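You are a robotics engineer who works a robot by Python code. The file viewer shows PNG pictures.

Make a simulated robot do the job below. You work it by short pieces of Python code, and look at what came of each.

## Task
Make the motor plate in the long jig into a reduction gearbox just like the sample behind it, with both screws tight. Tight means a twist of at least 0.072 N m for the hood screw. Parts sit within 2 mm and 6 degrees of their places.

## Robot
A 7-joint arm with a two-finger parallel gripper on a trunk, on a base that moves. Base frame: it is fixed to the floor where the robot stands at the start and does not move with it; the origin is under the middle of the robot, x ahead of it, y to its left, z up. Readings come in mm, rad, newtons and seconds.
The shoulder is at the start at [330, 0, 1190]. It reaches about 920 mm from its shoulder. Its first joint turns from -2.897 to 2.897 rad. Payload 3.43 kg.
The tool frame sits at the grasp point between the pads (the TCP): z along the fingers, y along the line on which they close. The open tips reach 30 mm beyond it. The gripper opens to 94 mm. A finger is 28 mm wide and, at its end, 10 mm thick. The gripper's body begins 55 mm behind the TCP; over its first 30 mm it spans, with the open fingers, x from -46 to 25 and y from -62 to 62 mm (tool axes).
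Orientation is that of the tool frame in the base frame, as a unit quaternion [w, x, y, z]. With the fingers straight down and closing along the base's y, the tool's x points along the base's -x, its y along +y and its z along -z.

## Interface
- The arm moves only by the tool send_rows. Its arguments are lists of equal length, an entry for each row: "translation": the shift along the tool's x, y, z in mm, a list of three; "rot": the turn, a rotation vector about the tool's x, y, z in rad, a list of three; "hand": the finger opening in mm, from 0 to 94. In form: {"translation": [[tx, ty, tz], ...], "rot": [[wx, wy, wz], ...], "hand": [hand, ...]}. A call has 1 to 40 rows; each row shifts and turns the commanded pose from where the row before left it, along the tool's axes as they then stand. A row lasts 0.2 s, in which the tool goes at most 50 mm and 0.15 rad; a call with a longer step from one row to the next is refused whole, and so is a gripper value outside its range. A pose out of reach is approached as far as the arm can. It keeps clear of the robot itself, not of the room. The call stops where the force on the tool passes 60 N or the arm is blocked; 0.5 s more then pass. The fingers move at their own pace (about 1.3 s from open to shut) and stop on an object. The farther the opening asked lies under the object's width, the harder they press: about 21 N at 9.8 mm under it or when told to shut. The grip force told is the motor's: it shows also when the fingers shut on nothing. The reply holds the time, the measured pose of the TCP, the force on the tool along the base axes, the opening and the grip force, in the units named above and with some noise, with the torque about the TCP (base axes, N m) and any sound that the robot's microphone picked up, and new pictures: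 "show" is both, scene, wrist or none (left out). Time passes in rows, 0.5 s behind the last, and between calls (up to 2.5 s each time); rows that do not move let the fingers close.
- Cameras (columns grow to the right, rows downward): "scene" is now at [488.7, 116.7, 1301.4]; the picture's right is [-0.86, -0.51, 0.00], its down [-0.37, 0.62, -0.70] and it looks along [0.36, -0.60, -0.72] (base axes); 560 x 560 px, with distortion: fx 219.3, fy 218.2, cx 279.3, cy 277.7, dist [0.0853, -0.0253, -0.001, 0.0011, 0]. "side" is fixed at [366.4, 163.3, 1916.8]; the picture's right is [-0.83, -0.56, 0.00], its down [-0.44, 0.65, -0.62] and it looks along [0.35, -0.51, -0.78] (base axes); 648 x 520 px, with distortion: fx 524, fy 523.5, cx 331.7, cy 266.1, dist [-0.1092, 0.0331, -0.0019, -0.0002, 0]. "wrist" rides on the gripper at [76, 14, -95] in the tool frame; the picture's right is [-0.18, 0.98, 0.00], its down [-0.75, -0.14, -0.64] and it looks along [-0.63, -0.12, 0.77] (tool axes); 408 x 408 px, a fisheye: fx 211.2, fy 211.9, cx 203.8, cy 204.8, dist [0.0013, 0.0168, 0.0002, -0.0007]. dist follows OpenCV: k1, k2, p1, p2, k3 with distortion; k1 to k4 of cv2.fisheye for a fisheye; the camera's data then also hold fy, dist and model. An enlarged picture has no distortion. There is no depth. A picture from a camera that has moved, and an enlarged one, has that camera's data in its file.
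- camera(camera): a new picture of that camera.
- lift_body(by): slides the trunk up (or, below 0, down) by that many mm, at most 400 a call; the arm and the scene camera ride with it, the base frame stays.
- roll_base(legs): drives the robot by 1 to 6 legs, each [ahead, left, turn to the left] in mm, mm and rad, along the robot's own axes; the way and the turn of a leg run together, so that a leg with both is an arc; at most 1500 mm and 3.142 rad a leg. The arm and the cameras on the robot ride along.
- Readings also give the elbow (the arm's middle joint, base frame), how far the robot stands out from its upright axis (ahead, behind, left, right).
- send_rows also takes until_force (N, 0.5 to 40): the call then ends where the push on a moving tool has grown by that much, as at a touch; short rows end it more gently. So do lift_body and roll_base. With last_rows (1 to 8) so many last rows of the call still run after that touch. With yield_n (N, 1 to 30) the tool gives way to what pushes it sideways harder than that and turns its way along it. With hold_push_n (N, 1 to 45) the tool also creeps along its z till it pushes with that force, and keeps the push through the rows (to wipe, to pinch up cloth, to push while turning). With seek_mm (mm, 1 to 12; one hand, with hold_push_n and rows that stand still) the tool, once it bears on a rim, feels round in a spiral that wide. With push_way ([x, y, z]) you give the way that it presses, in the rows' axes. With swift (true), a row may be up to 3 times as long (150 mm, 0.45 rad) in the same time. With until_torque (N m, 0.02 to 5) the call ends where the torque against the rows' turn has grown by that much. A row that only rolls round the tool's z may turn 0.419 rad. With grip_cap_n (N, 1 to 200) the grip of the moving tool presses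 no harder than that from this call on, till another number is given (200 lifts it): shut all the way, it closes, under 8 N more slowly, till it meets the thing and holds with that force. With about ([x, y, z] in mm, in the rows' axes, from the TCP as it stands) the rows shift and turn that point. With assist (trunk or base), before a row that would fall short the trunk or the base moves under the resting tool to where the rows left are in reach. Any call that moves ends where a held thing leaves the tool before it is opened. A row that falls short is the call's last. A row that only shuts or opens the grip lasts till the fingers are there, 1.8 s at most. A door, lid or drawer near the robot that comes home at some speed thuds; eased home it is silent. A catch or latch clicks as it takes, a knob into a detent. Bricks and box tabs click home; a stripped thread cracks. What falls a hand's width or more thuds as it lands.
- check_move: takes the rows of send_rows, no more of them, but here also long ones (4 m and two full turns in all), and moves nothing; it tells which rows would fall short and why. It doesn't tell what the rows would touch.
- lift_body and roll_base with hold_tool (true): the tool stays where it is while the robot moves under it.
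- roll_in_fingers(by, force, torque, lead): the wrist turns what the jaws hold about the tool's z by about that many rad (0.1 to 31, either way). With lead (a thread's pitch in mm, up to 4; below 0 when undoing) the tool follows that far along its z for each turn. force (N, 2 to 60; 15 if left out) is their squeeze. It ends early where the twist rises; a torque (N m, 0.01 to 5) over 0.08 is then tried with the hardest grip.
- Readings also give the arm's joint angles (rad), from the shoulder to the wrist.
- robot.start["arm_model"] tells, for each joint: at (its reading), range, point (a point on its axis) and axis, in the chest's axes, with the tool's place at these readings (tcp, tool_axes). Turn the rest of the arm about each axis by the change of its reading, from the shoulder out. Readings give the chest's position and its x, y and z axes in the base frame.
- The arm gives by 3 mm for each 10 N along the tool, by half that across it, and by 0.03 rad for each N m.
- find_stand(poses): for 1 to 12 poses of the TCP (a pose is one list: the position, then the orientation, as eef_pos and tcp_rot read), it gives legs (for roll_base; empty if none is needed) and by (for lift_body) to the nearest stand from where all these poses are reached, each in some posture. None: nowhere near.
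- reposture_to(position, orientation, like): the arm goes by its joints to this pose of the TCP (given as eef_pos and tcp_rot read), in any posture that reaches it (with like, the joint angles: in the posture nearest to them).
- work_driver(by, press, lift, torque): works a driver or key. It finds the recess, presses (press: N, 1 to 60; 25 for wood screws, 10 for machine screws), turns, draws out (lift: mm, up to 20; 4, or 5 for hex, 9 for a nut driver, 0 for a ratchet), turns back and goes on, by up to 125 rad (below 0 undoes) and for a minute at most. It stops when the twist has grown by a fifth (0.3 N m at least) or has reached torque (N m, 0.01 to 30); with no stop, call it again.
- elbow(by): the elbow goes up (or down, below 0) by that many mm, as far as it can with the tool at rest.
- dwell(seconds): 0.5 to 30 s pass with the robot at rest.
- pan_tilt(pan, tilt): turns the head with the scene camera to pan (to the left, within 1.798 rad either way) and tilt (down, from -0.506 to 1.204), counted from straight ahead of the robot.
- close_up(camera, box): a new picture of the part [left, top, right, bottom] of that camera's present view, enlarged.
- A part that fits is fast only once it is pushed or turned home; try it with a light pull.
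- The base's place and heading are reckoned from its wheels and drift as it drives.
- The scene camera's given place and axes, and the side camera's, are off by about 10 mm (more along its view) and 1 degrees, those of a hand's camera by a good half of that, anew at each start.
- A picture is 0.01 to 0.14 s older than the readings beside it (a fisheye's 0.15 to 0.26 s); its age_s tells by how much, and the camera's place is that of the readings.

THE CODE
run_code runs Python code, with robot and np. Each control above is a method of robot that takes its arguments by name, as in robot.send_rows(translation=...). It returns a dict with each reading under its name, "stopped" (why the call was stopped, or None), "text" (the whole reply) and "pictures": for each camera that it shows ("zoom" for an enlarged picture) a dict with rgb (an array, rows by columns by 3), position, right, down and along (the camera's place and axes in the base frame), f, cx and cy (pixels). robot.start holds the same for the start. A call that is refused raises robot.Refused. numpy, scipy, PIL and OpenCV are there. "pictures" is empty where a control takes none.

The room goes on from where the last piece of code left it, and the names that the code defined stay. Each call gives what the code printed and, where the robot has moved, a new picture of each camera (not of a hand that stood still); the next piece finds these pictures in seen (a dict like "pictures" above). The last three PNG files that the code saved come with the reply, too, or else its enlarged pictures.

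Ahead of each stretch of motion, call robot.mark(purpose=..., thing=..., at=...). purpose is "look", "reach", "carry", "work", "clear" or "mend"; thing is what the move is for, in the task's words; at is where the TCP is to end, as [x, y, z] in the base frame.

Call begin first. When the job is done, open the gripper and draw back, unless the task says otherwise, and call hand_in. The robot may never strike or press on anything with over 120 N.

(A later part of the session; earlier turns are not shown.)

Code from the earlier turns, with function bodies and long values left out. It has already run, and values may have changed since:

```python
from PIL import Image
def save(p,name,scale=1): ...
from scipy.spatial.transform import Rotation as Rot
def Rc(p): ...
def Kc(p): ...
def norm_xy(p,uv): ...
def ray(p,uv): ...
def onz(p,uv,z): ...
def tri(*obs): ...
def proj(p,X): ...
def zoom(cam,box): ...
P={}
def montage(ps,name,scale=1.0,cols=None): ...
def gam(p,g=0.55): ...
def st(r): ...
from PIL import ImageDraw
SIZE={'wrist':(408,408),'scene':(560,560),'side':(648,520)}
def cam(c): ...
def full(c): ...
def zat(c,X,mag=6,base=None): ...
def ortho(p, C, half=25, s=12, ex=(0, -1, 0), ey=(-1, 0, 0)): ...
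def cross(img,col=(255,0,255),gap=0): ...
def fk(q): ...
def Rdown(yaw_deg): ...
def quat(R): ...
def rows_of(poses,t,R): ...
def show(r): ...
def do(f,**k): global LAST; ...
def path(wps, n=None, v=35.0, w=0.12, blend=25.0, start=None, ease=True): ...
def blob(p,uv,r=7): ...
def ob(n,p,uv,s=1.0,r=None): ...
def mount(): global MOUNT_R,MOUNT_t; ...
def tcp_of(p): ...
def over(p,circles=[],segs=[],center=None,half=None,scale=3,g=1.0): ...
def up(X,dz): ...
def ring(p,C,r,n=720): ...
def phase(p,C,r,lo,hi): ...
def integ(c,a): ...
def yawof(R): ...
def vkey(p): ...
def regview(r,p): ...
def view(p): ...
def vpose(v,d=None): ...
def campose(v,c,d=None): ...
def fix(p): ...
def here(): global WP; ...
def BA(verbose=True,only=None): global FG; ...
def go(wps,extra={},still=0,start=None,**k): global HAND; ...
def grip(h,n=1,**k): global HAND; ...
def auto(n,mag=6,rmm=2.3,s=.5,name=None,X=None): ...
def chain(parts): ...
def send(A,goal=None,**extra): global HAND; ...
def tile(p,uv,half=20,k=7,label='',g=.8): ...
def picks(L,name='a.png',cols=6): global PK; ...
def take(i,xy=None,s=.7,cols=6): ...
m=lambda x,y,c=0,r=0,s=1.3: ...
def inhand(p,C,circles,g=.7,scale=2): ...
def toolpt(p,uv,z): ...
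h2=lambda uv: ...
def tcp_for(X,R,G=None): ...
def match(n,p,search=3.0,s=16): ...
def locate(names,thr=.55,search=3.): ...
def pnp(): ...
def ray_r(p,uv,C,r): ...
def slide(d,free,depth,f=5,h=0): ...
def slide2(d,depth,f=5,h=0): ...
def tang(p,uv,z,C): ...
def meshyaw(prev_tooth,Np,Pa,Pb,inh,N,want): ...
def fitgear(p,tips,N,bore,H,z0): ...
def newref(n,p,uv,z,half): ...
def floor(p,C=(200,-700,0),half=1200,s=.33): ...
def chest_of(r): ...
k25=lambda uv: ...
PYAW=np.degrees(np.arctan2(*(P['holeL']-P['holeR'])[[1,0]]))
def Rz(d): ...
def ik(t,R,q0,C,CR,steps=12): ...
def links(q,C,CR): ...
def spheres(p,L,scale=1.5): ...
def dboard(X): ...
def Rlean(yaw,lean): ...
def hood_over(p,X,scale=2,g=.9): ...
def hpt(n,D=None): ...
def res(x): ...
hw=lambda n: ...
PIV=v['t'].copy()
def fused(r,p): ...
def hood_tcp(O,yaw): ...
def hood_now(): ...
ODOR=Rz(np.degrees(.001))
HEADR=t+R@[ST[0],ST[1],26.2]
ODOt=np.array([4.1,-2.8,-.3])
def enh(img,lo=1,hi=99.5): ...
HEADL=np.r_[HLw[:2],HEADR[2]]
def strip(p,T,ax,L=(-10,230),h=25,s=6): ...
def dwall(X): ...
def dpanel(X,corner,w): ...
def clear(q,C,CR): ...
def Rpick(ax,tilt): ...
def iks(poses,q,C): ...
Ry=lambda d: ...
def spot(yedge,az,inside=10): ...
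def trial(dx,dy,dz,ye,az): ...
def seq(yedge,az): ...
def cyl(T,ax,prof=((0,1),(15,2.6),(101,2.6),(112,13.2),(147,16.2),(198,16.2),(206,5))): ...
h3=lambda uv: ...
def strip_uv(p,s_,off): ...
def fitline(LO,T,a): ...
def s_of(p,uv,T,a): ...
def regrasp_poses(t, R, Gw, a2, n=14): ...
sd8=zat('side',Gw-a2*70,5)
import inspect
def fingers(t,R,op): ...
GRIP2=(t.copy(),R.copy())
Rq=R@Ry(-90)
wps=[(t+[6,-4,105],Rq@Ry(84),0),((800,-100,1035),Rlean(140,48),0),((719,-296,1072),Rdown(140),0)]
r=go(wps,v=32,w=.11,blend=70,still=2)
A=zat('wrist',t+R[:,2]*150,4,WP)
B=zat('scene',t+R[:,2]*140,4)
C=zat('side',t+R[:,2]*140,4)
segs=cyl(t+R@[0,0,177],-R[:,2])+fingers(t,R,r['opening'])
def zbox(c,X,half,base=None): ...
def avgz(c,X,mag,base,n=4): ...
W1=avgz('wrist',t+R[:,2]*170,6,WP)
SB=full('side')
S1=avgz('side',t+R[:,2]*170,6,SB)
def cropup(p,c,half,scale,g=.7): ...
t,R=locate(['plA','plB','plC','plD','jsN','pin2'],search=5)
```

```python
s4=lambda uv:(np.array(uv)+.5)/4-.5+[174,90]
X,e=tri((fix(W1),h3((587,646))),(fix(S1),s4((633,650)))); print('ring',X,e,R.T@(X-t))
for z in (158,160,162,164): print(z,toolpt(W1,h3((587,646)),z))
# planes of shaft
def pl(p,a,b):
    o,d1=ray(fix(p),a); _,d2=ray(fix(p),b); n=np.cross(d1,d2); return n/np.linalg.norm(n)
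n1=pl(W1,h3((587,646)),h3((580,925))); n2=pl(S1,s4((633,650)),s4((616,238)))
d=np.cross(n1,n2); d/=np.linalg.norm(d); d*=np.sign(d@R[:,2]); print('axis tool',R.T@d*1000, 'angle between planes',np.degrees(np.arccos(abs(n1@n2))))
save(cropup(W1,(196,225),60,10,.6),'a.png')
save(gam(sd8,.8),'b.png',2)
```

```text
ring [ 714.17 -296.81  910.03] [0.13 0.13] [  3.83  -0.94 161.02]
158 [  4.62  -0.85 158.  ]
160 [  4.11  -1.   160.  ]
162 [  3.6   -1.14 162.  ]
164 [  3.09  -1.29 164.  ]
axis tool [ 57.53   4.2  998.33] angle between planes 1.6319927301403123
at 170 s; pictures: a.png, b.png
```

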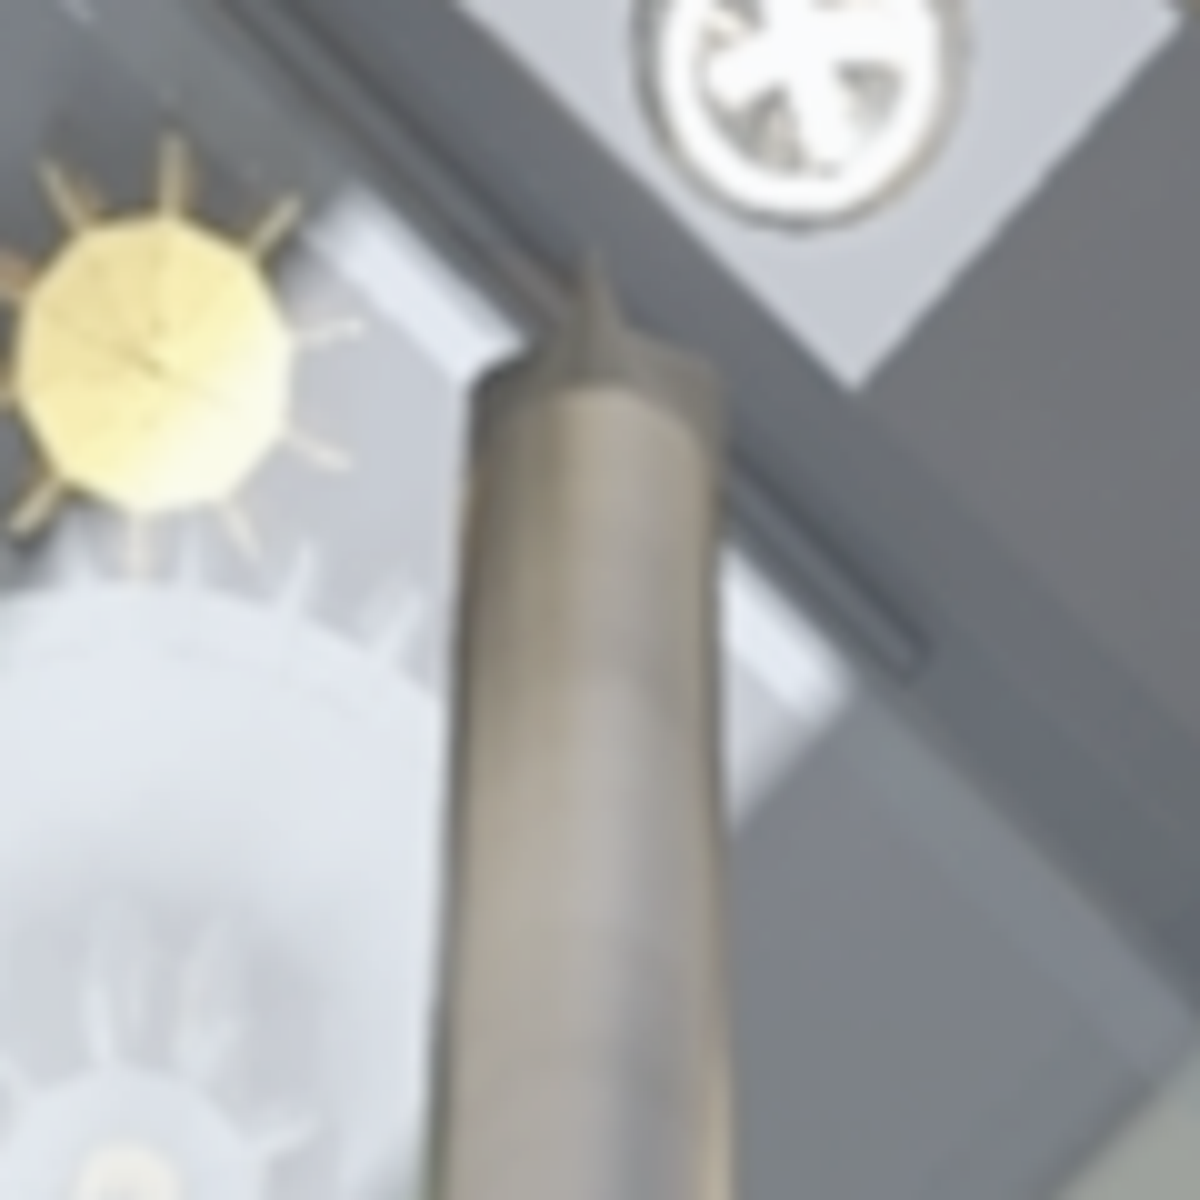

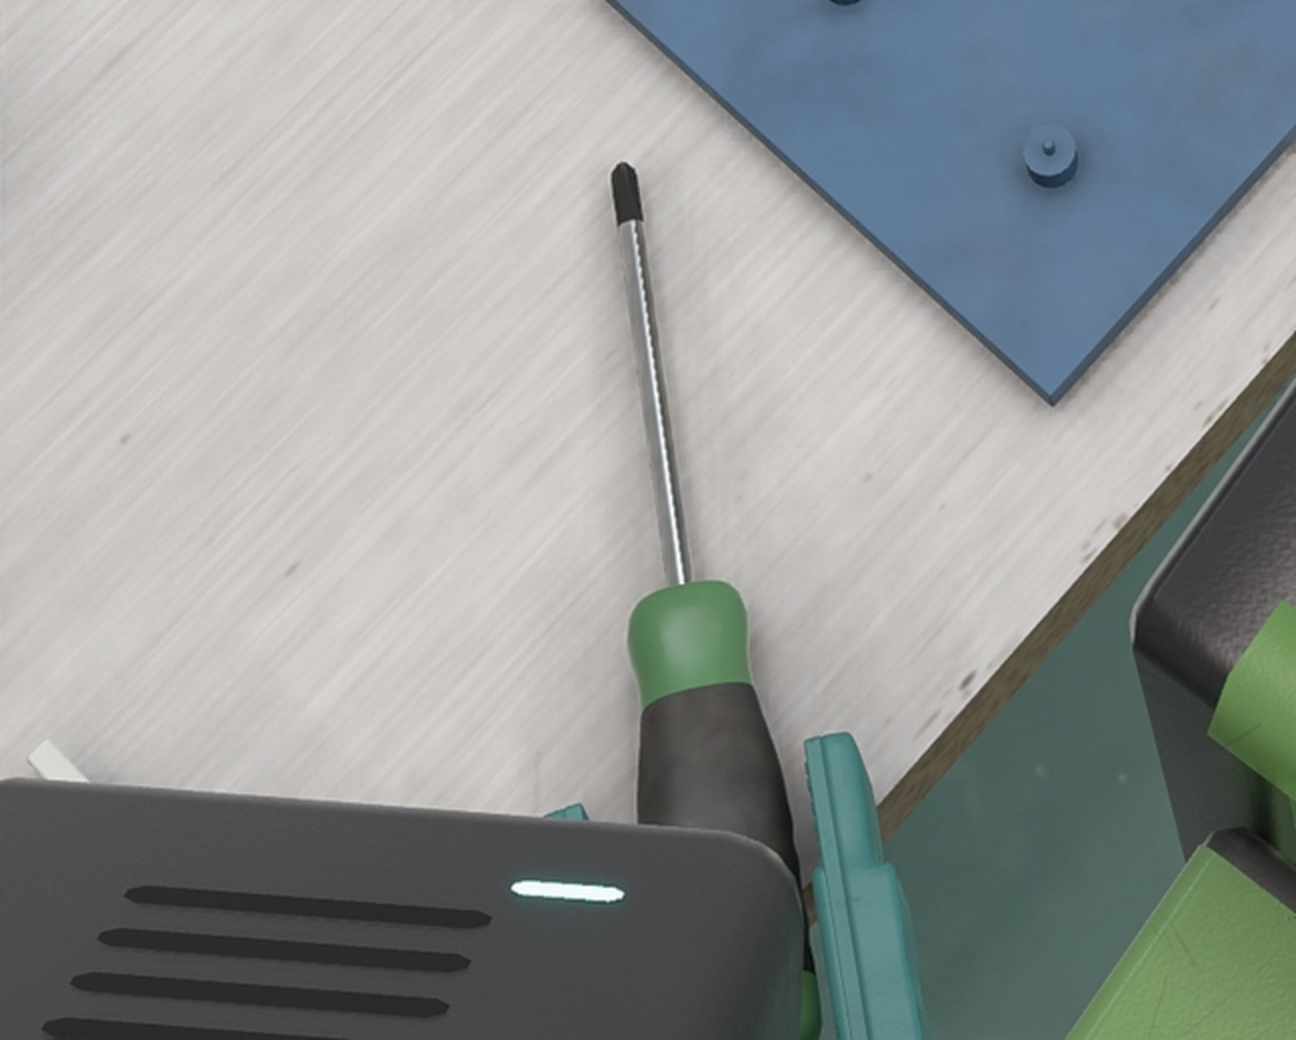

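```python
v=view(WP); d=v['d'].copy(); dR=Rot.from_rotvec([0,0,d[5]*.7]).as_matrix(); t0=v['t']; dt=d[:3]
oldODO=(ODOR.copy(),PIV.copy(),ODOt.copy())
newf=lambda X:dR@(X-t0)+t0+dt
ODOt=newf(PIV+ODOt)-PIV; ODOR=dR@ODOR; GRIP2m=(newf(GRIP2[0]),dR@GRIP2[1]); print(ODOt,PIV,GRIP2m[0])
odo=lambda X:[float(x) for x in ODOR.T@(np.array(X,float)-PIV-ODOt)+PIV]
TIP=np.array([4.1,-1.05,175.8])
Rg=Rdown(157); goal=up(HEADL,6.5)-Rg@TIP; print(goal,here()[0])
robot.mark(purpose='reach',thing='near hood screw with the screwdriver tip',at=odo(goal))
mid=goal+[0,0,17]
r=go([(mid,Rdown(152),0),(goal,Rg,0)],n=7,v=10,w=.12,blend=8,still=2,start=(t,R))
t,R=locate(['plA','plB','plC','jsN'],search=3)
W2=avgz('wrist',t+R[:,2]*170,6,WP); S2=avgz('side',t+R[:,2]*170,6,SB)
print('tip',t+R@TIP,t+R@TIP-HEADL,R[:,2]*1000)
ax=-R@np.array([.0175,-.003,1]); segs=cyl(t+R@TIP,ax,((0,.7),(14.8,3.1),(60,3.1)))
save(over(W2,segs=segs,circles=[(HEADL,4.5)],scale=8,center=HEADL,half=500,g=.7),'a.png'); save(over(S2,segs=segs,circles=[(HEADL,4.5)],scale=8,center=HEADL,half=500,g=.7),'b.png')
```

```text
[ 2.56 -4.16 -0.15] [ 711.59 -366.38  974.45] [667.04  40.72 817.96]
[ 723.16 -296.12 1043.19] [ 717.19 -298.63 1071.06]
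t 171.8 pos [ 721.5 -290.  1042.2] yaw 157.2 z [   -5.     5. -1000.] F [0.2, -0.1, -1.1] T [-0.01, 0.0, 0.02] open 33.4 grip 21.4 stopped None
    mean force [0.11, -0.43, -0.85]
    joints allow a turn about the tool's z of [4.189, -1.745]
   fused [ 723.48 -294.8  1042.77] yaw 156.95 z [   -6.     5. -1000.]  err to goal [ 0.32  1.32 -0.42]
    plA score 0.88 [-0.5   0.47  0.  ]
    plB score 0.91 [-0.79  0.44  0.  ]
    plC score 0.74 [-0.46  0.95  0.  ]
    jsN score 0.74 [-0.38  0.63  0.  ]
    pose corr [ 0.43 -0.33  0.35] [-0.68 -0.28 -0.19] res [-0.  -0.5  1.   1.1 -0.5  0.4 -0.4 -0.3]
tip [ 718.79 -293.79  867.35] [-0.19  1.69  6.45] [  -5.31    3.98 -999.98]
at 172 s; pictures: scene, wrist, side, a.png, b.png
```

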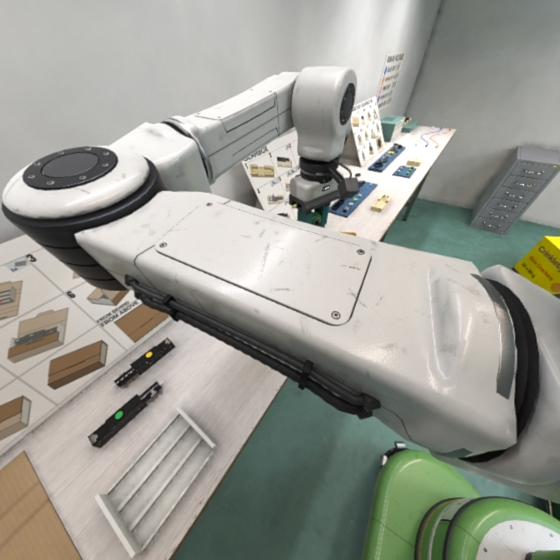

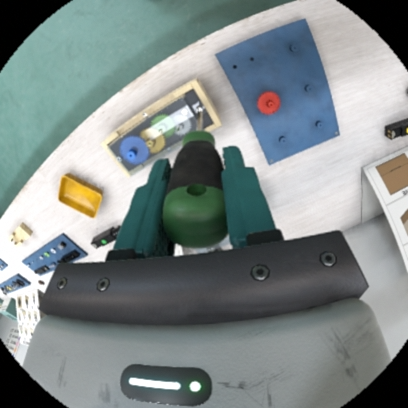

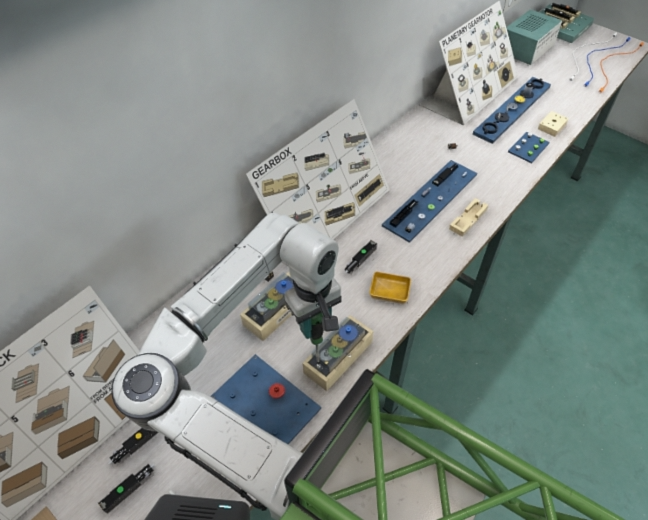

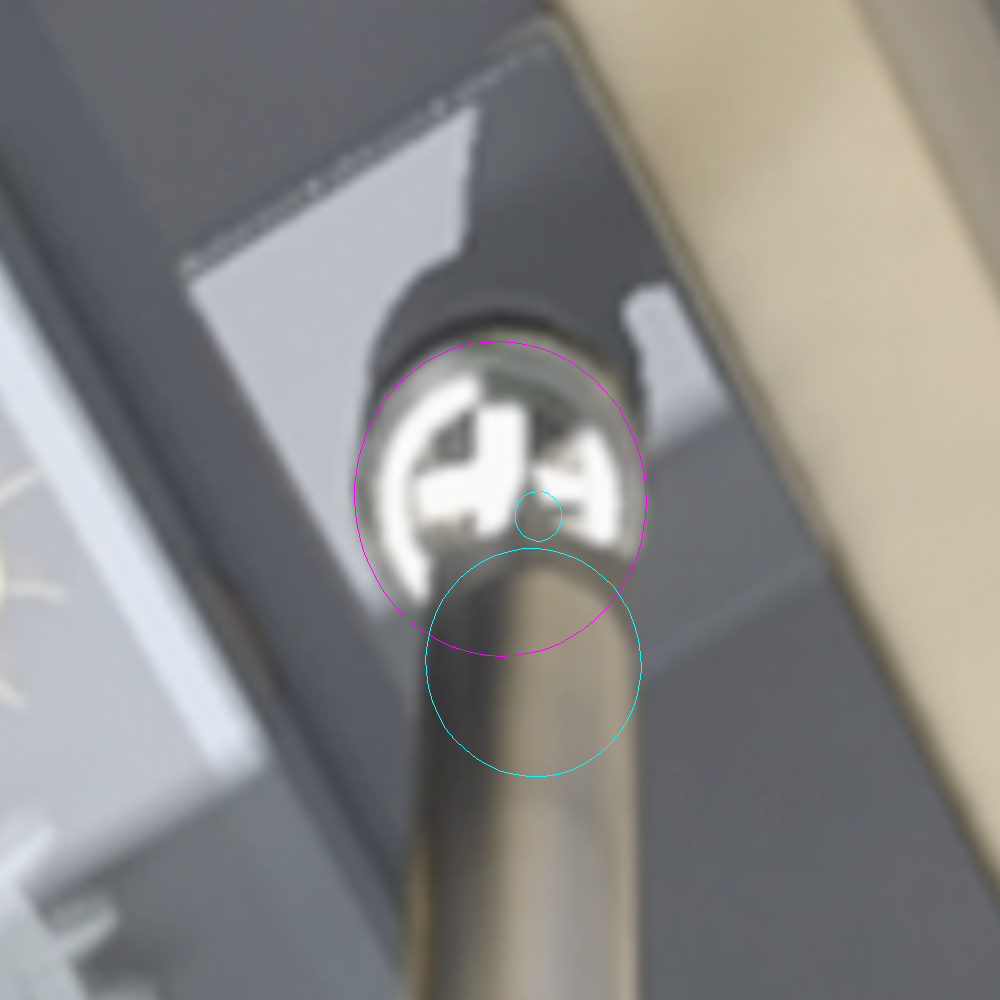

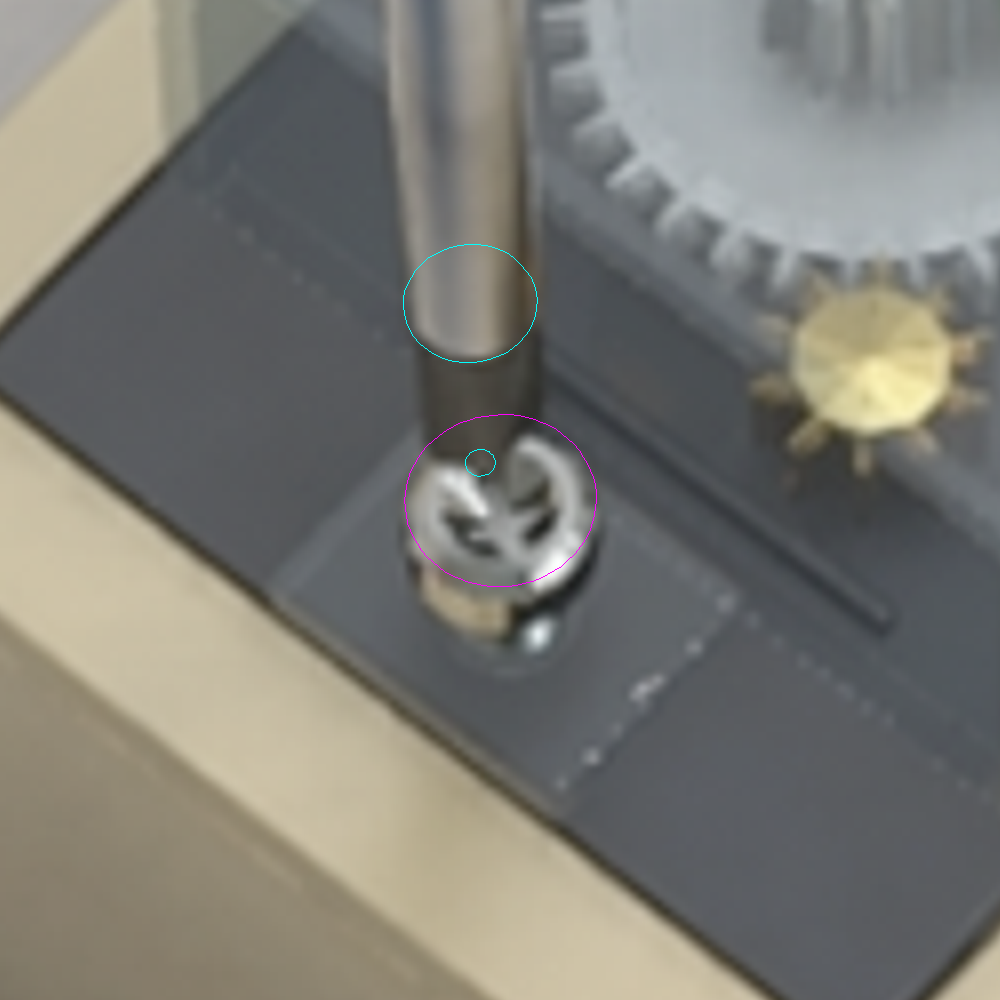

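```python
goal=up(HEADL,5)+[-0.2,0.05,0]-R@TIP
r=go([(goal,R,0)],n=2,ease=False,still=2,start=(t,R))
t,R=locate(['plA','plB','plC','jsN'],search=3)
W2=avgz('wrist',t+R[:,2]*170,6,WP); S2=avgz('side',t+R[:,2]*170,6,SB)
print('tip',t+R@TIP,t+R@TIP-HEADL,R[:,2]*1000)
ax=-R@np.array([.0175,-.003,1]); segs=cyl(t+R@TIP,ax,((0,.7),(14.8,3.1),(60,3.1)))
montage([over(W2,segs=segs,circles=[(HEADL,4.5)],scale=8,center=HEADL,half=330,g=.7),over(S2,segs=segs,circles=[(HEADL,4.5)],scale=8,center=HEADL,half=330,g=.7)],'a.png')
```

```text
t 172.7 pos [ 720.9 -291.8 1042.3] yaw 157.2 z [   -7.     6. -1000.] F [0.0, -0.6, -0.2] T [0.01, -0.01, 0.01] open 33.4 grip 21.2 stopped None
    mean force [-0.09, 0.67, -0.58]
    joints allow a turn about the tool's z of [4.189, -1.745]
   fused [ 723.17 -296.18 1042.17] yaw 156.93 z [   -6.     4. -1000.]  err to goal [-0.73  0.59  0.5 ]
    plA score 0.88 [-0.06  0.38  0.  ]
    plB score 0.90 [-0.52  0.27  0.  ]
    plC score 0.74 [-0.23  0.08  0.  ]
    jsN score 0.74 [-0.25  0.12  0.  ]
    pose corr [ 0.25 -0.27 -0.26] [-0.18 -0.27 -0.34] res [-0.9 -0.4  0.6  1.1  0.  -0.2  0.2 -0.3]
tip [ 718.15 -295.16  866.14] [-0.83  0.32  5.24] [  -6.2     3.69 -999.97]
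at 173 s; pictures: scene, wrist, side, a.png
```

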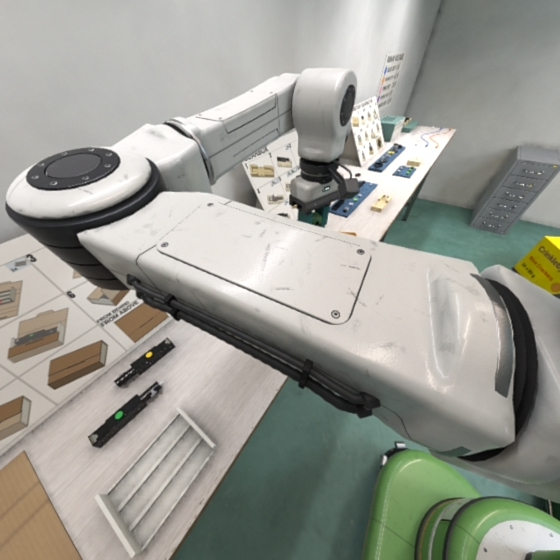

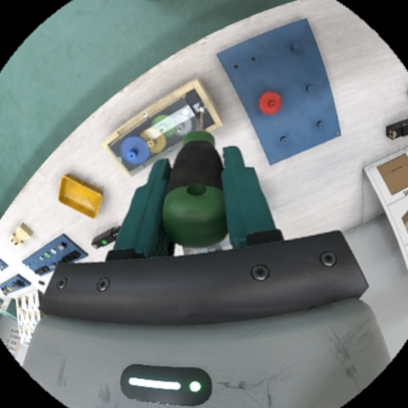

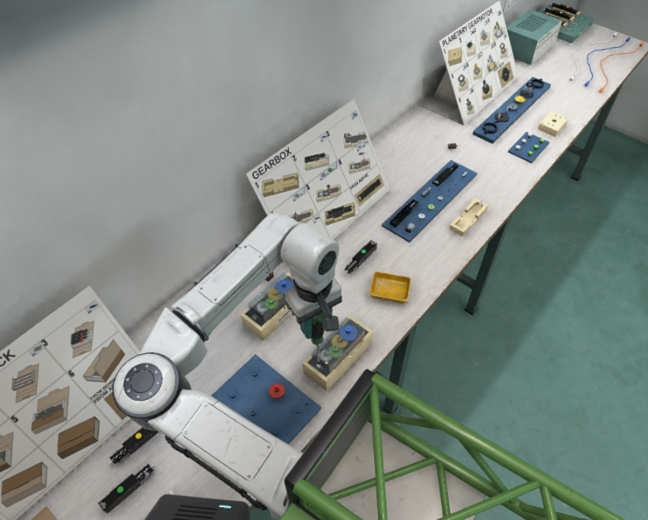

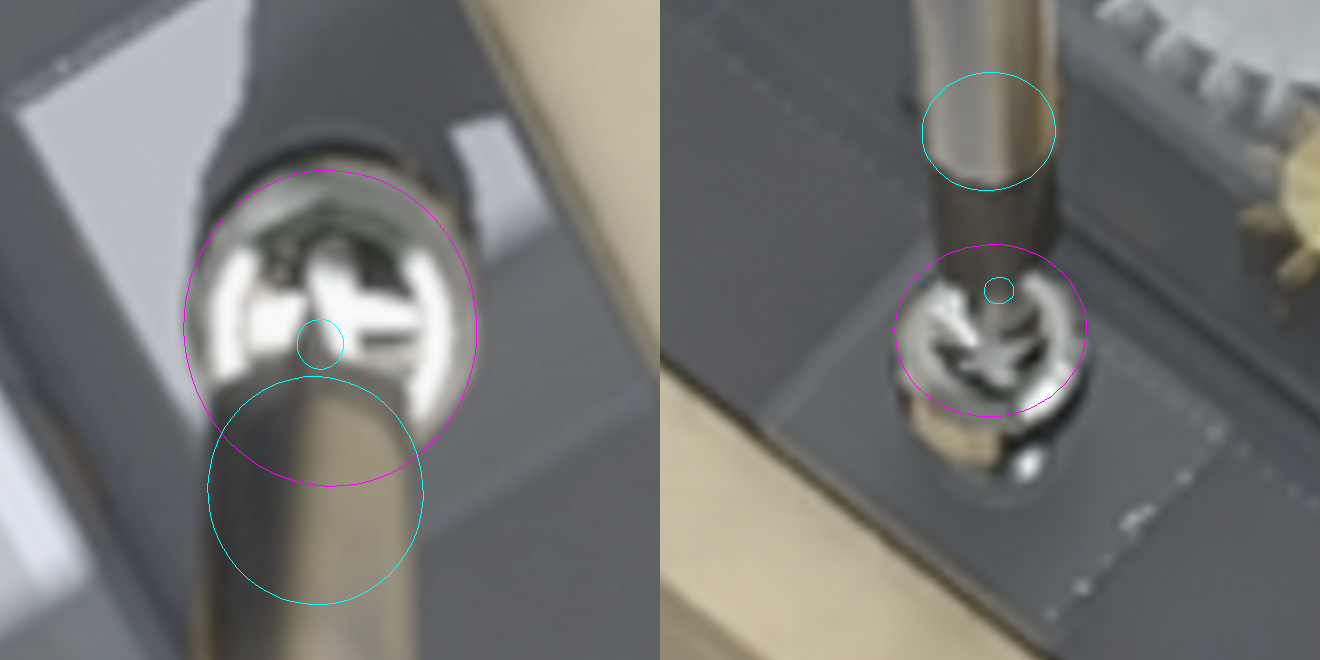

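```python
robot.mark(purpose='work',thing='near hood screw',at=odo(t+[0,0,-11]))
r=do(robot.work_driver,by=70,press=10,lift=4,torque=0.12); print(r['text'])
t,R=here(); print(t,yawof(R),R[:,2]*1000,'tip',t+R@TIP-HEADL)
W2=avgz('wrist',t+R[:,2]*170,6,WP); S2=avgz('side',HEADL,6,SB)
ax=-R@np.array([.0175,-.003,1]); segs=cyl(t+R@TIP,ax,((0,.7),(14.8,3.1),(60,3.1)))
montage([over(W2,segs=segs,circles=[(HEADL,4.5)],scale=6,center=HEADL,half=330,g=.7),over(S2,segs=segs,circles=[(HEADL,4.5)],scale=6,center=HEADL,half=330,g=.7)],'a.png')
```

```text
t 228.2 pos [ 719.2 -291.2 1037.5] yaw -52.0 z [  -25.    12. -1000.] F [-0.8, -0.2, -1.2] T [0.01, -0.01, 0.01] open 33.4 grip 20.7 stopped None
    turned 8.43
time: 228.2
eef_pos: [719.2, -291.2, 1037.5]
tcp_rot: [0.0, 0.899, -0.438, -0.014]
wrist_force: [-0.8, -0.2, -1.2]
ft_torque: [0.01, -0.01, 0.01]
opening: 33.4
finger_force: 20.7
joint angles: [-0.183, 1.506, 1.374, 1.848, -1.587, -1.789, 2.388]
elbow: [778.7, 22.8, 1171.1]
trunk travel left (down, up): [-386.0, 224.0]
robot x, y, heading: [76.7, -10.6, 0.001]
stands out: [782.0, 450.0, 304.0, 382.0]
chest position: [406.6, -7.6, 1190.7]
chest axes: [[1.0, 0.0032, -0.0002], [-0.0032, 1.0, 0.0], [0.0002, 0.0, 1.0]]
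head pan, tilt: [-1.035, 0.799]
turned: 8.43
[ 721.27 -295.22 1038.22] -52.16018716332235 [ -24.04   13.59 -999.62] tip [1.4  0.06 1.47]
at 228 s; pictures: scene, wrist, side, a.png
```

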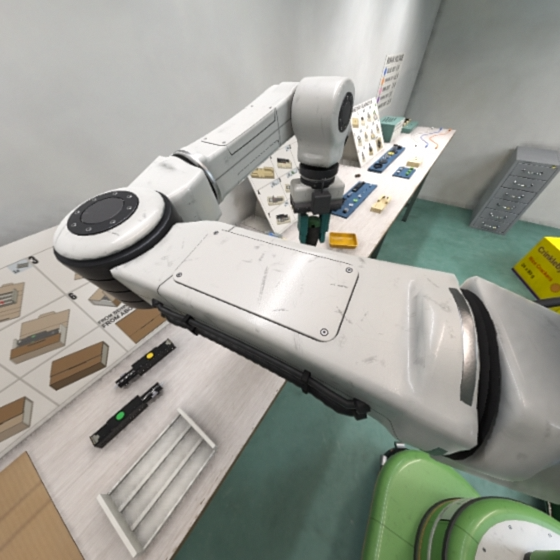

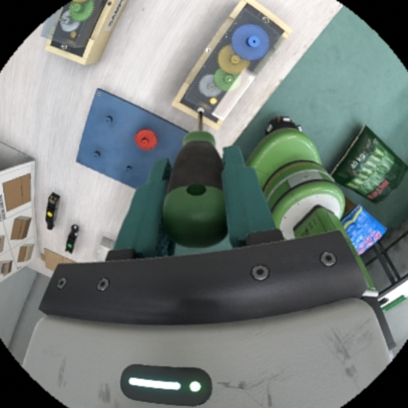

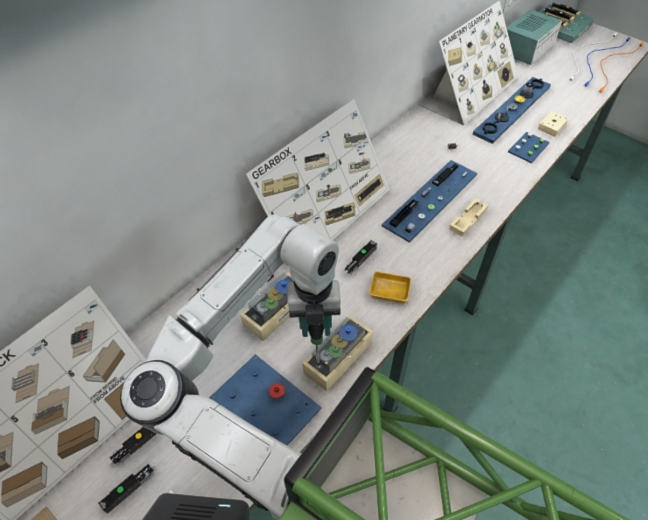

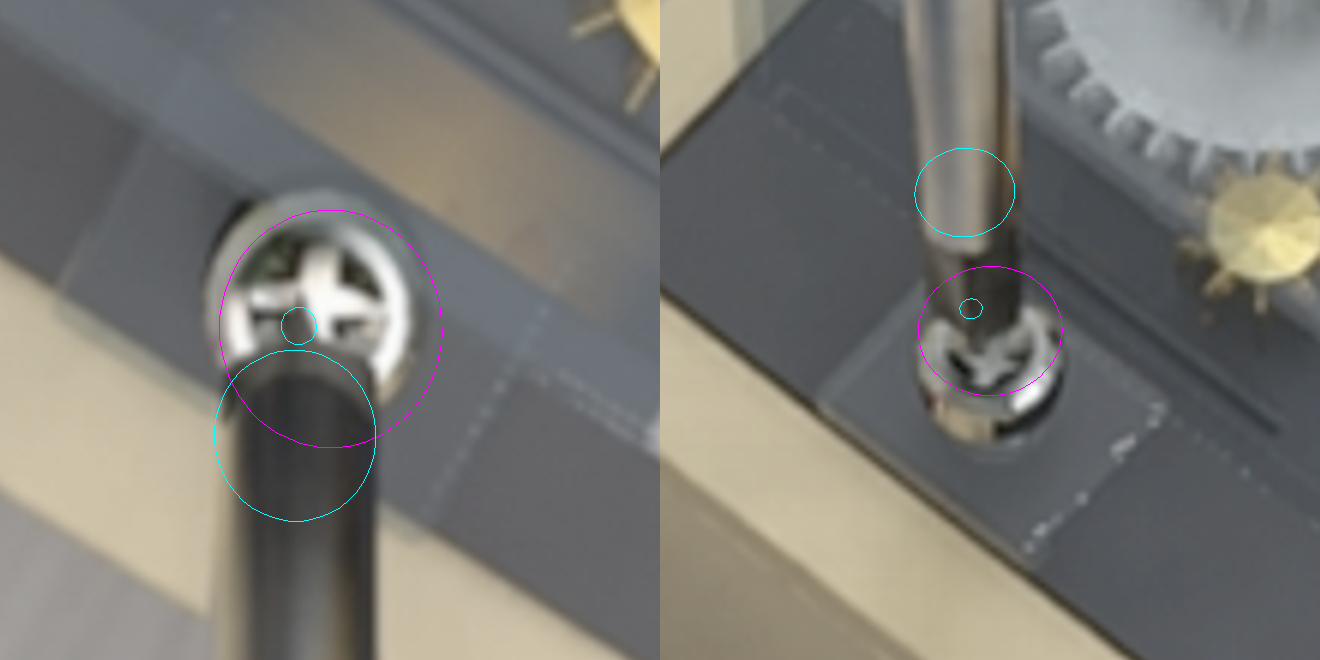

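```python
def cr(p,X,half=28,scale=10,g=.7):
    u,v=proj(fix(p),X)[0]; im=Image.fromarray(gam(p,g)).transform((2*half*scale,2*half*scale),Image.AFFINE,(1/scale,0,u+.5-half,0,1/scale,v+.5-half),Image.BICUBIC)
    d=ImageDraw.Draw(im)
    for dz in range(0,-9,-2):
        a,b=(proj(fix(p),up(X,dz))[0]-[u,v]+half)*scale; d.line([(0,b),(40,b)],fill=(255,255,0)); d.line([(im.width-40,b),(im.width,b)],fill=(255,255,0))
    return np.array(im)
SHL=np.array([925.,-316,860.9])
print(P['sblue'],P['bh'])
SS=avgz('side',P['sblue']+(HEADL-P['bh']),6,SB)
montage([cr(S1,HEADL),cr(S2,HEADL),cr(SS,P['sblue']+(HEADL-P['bh']))],'a.png')
```

```text
[ 913.09 -420.8   886.39] [ 708.53 -401.01  886.58]
at 228 s; pictures: a.png
```

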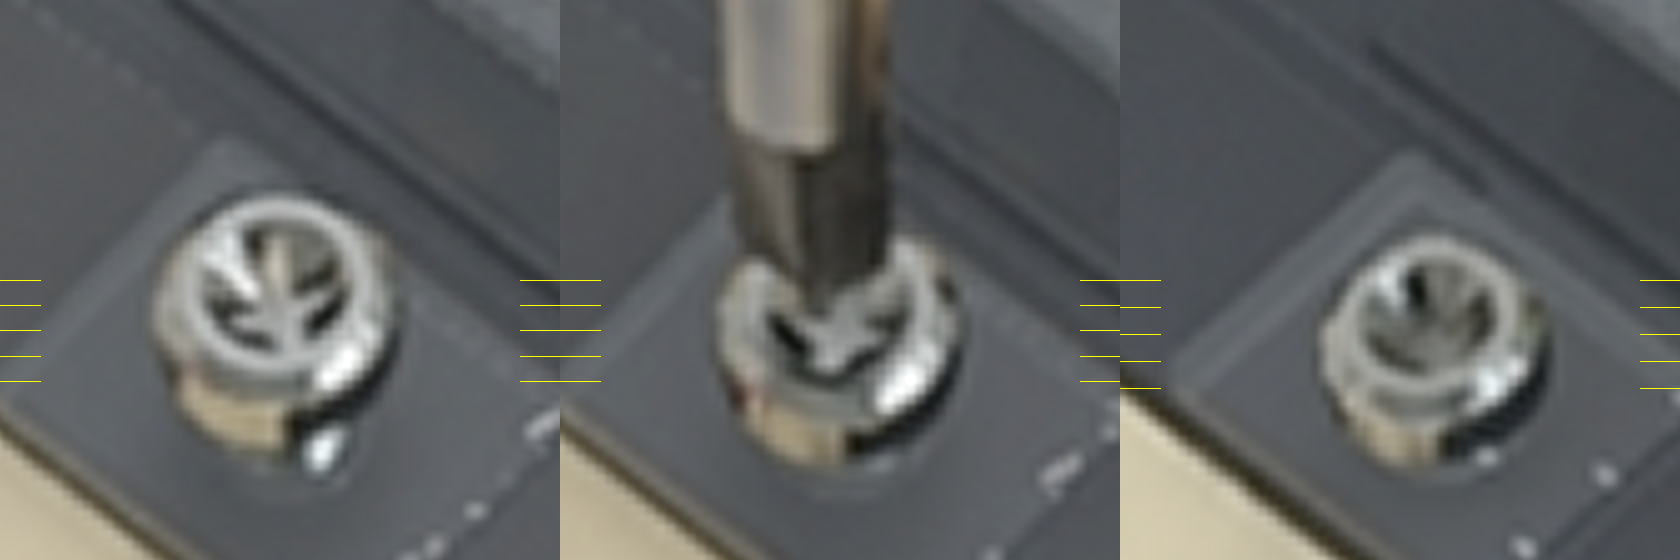

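```python
r=do(robot.work_driver,by=70,press=10,lift=4,torque=0.12); print(r['text'])
t,R=here(); print(t,yawof(R),R[:,2]*1000,'tip',t+R@TIP-HEADL)
W3=avgz('wrist',t+R[:,2]*170,6,WP); S3=avgz('side',HEADL,6,SB)
ax=-R@np.array([.0175,-.003,1]); segs=cyl(t+R@TIP,ax,((0,.7),(14.8,3.1),(60,3.1)))
montage([over(W3,segs=segs,circles=[(HEADL,4.5)],scale=6,center=HEADL,half=330,g=.7),over(S3,segs=segs,circles=[(HEADL,4.5)],scale=6,center=HEADL,half=330,g=.7)],'a.png')
montage([cr(S1,HEADL),cr(S2,HEADL),cr(S3,HEADL)],'b.png')
```

```text
t 275.6 pos [ 717.4 -291.4 1029.7] yaw 136.6 z [    8.    -7. -1000.] F [-0.6, -0.6, 1.6] T [0.01, -0.02, 0.03] open 33.4 grip 20.9 stopped the twist has grown
    turned 14.416
time: 275.6
eef_pos: [717.4, -291.4, 1029.7]
tcp_rot: [0.005, 0.37, 0.929, -0.002]
wrist_force: [-0.6, -0.6, 1.6]
ft_torque: [0.01, -0.02, 0.03]
opening: 33.4
finger_force: 20.9
joint angles: [-0.211, 1.627, 1.51, 1.88, -1.635, -1.606, -0.913]
elbow: [773.5, 33.3, 1218.8]
trunk travel left (down, up): [-392.0, 218.0]
robot x, y, heading: [76.7, -10.6, 0.001]
stands out: [780.0, 450.0, 304.0, 337.0]
chest position: [405.7, -8.6, 1194.9]
chest axes: [[1.0, 0.0032, -0.0002], [-0.0032, 1.0, 0.0], [0.0002, 0.0, 1.0]]
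head pan, tilt: [-1.035, 0.799]
turned: 14.416
stopped: the twist has grown
[ 720.71 -295.62 1030.53] 136.4448447181632 [   8.01   -7.05 -999.94] tip [-0.55  0.68 -6.2 ]
at 276 s; pictures: scene, wrist, side, a.png, b.png
```

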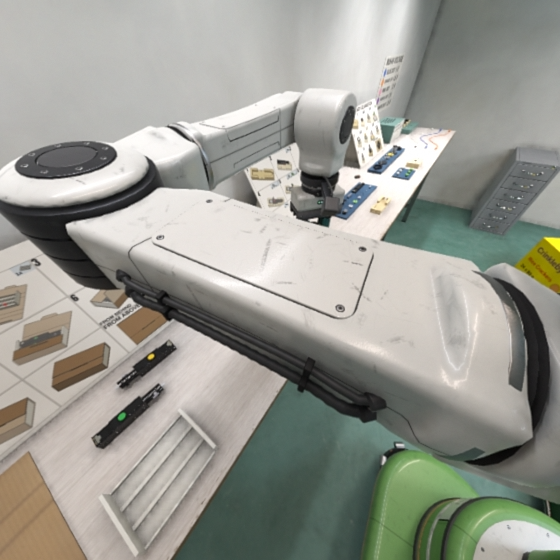

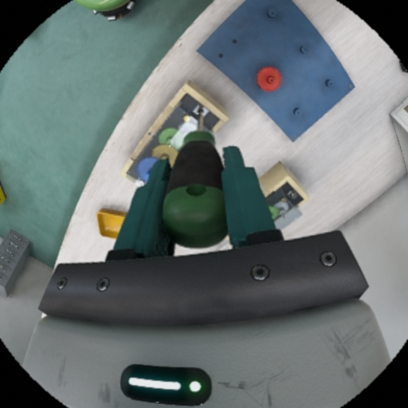

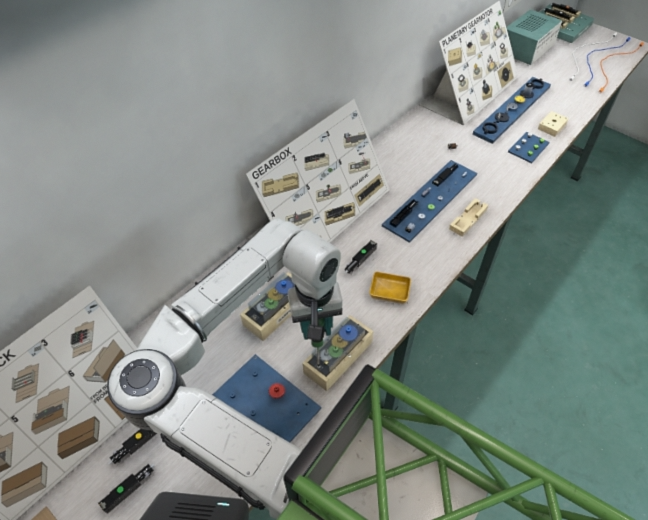

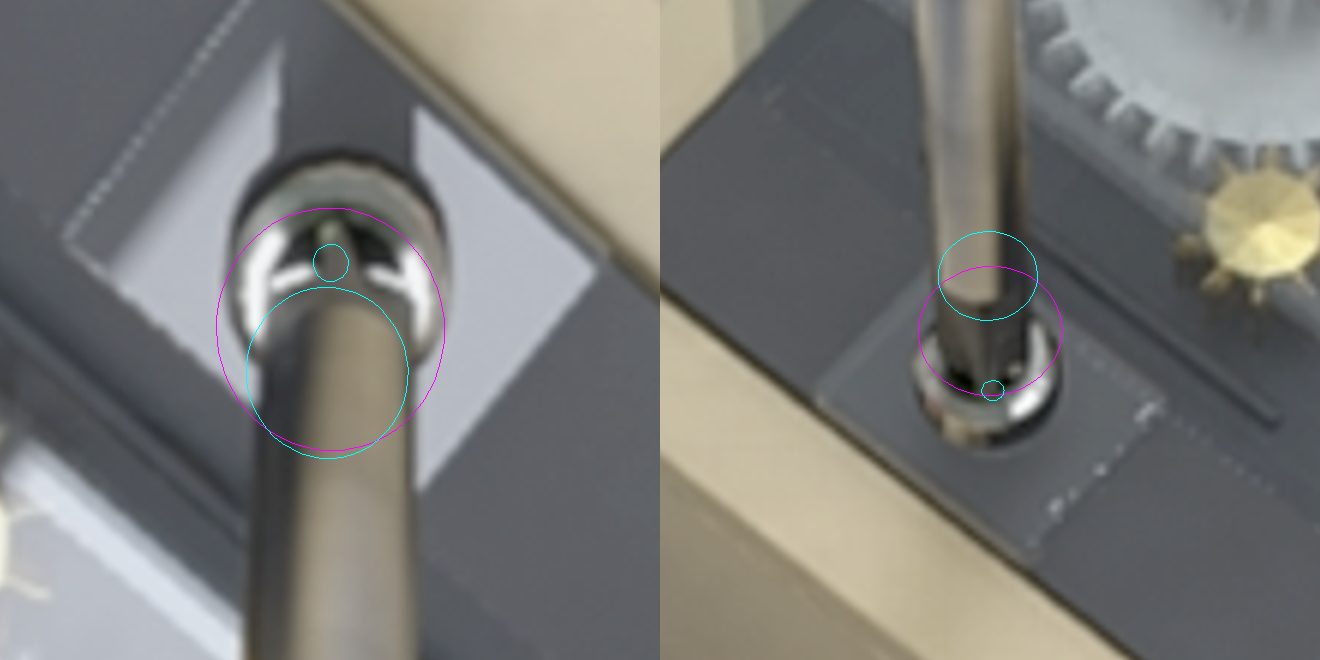

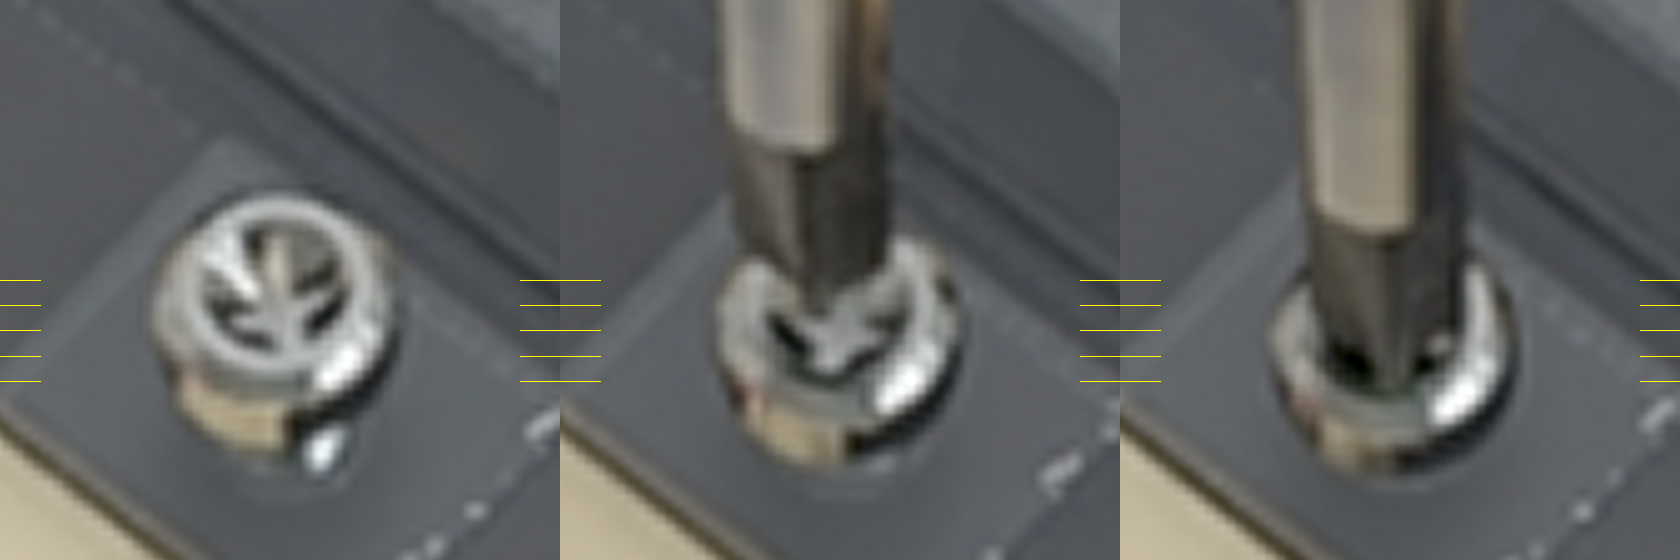

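```python
q=robot.camera(camera='wrist'); print([k for k in q.keys()]); print(q['text'][:400])
off=P['sblue']-P['bh']
S3=avgz('side',HEADL,6,SB,6); SS=avgz('side',HEADL+off,6,SB,6)
```

```text
['stopped', 'text', 'taken', 'pictures']
taken
at 276 s; pictures: 838_zoom.png, 839_zoom.png, 840_zoom.png
```

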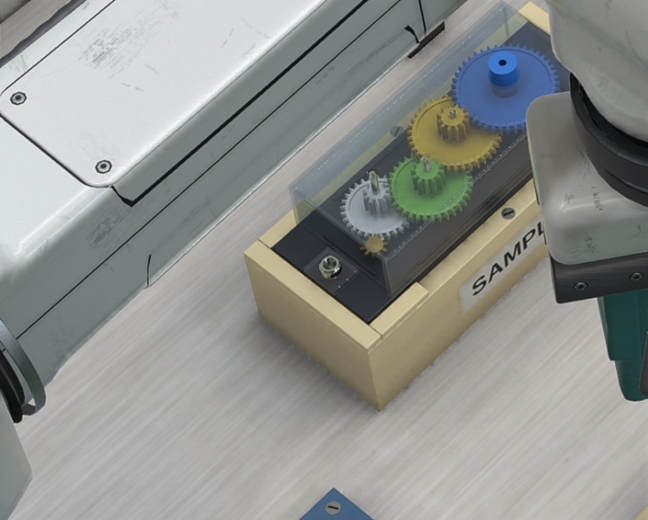

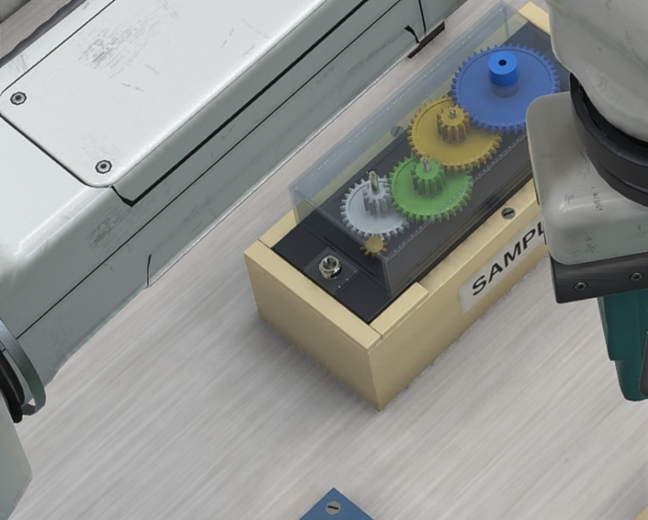

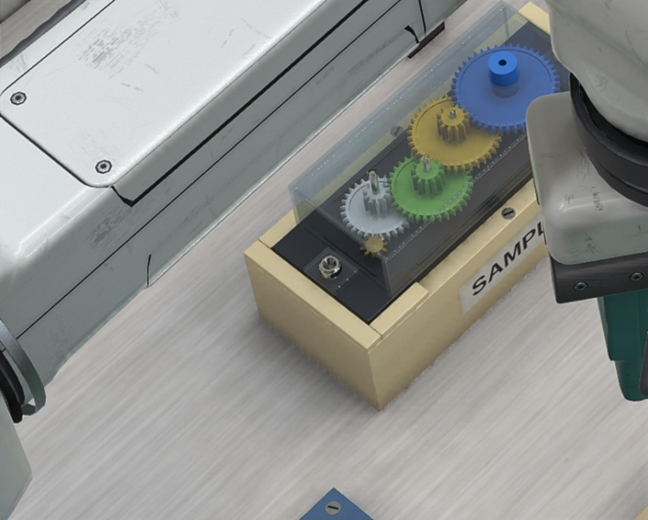

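```python
def og(p,C,half=16,s=22):
    q=fix(p); q=dict(q); q['rgb']=gam(p,.55); a=np.radians(PYAW); e1=np.array([-np.sin(a),np.cos(a),0]); e2=np.array([np.cos(a),np.sin(a),0])
    im=Image.fromarray(ortho(q,C,half,s,ex=e1,ey=e2)); d=ImageDraw.Draw(im); c=half*s
    v=C-q['position']; v=v/-v[2]; print('shift per mm of height (px)',-(v@e1)*s*-1,-(v@e2)*s*-1)
    d.ellipse([c-4.5*s,c-4.5*s,c+4.5*s,c+4.5*s],outline=(255,0,255)); return np.array(im)
C0=np.array([*HEADL[:2],853.2])
montage([og(S1,C0),og(S3,C0),og(SS,C0+[off[0],off[1],0])],'a.png',cols=2)
```

```text
shift per mm of height (px) -7.9673689177246585 -8.557176086492317
shift per mm of height (px) -7.9673689177246585 -8.557176086492317
shift per mm of height (px) -12.240044237278521 -8.555146912229251
at 276 s; pictures: a.png
```

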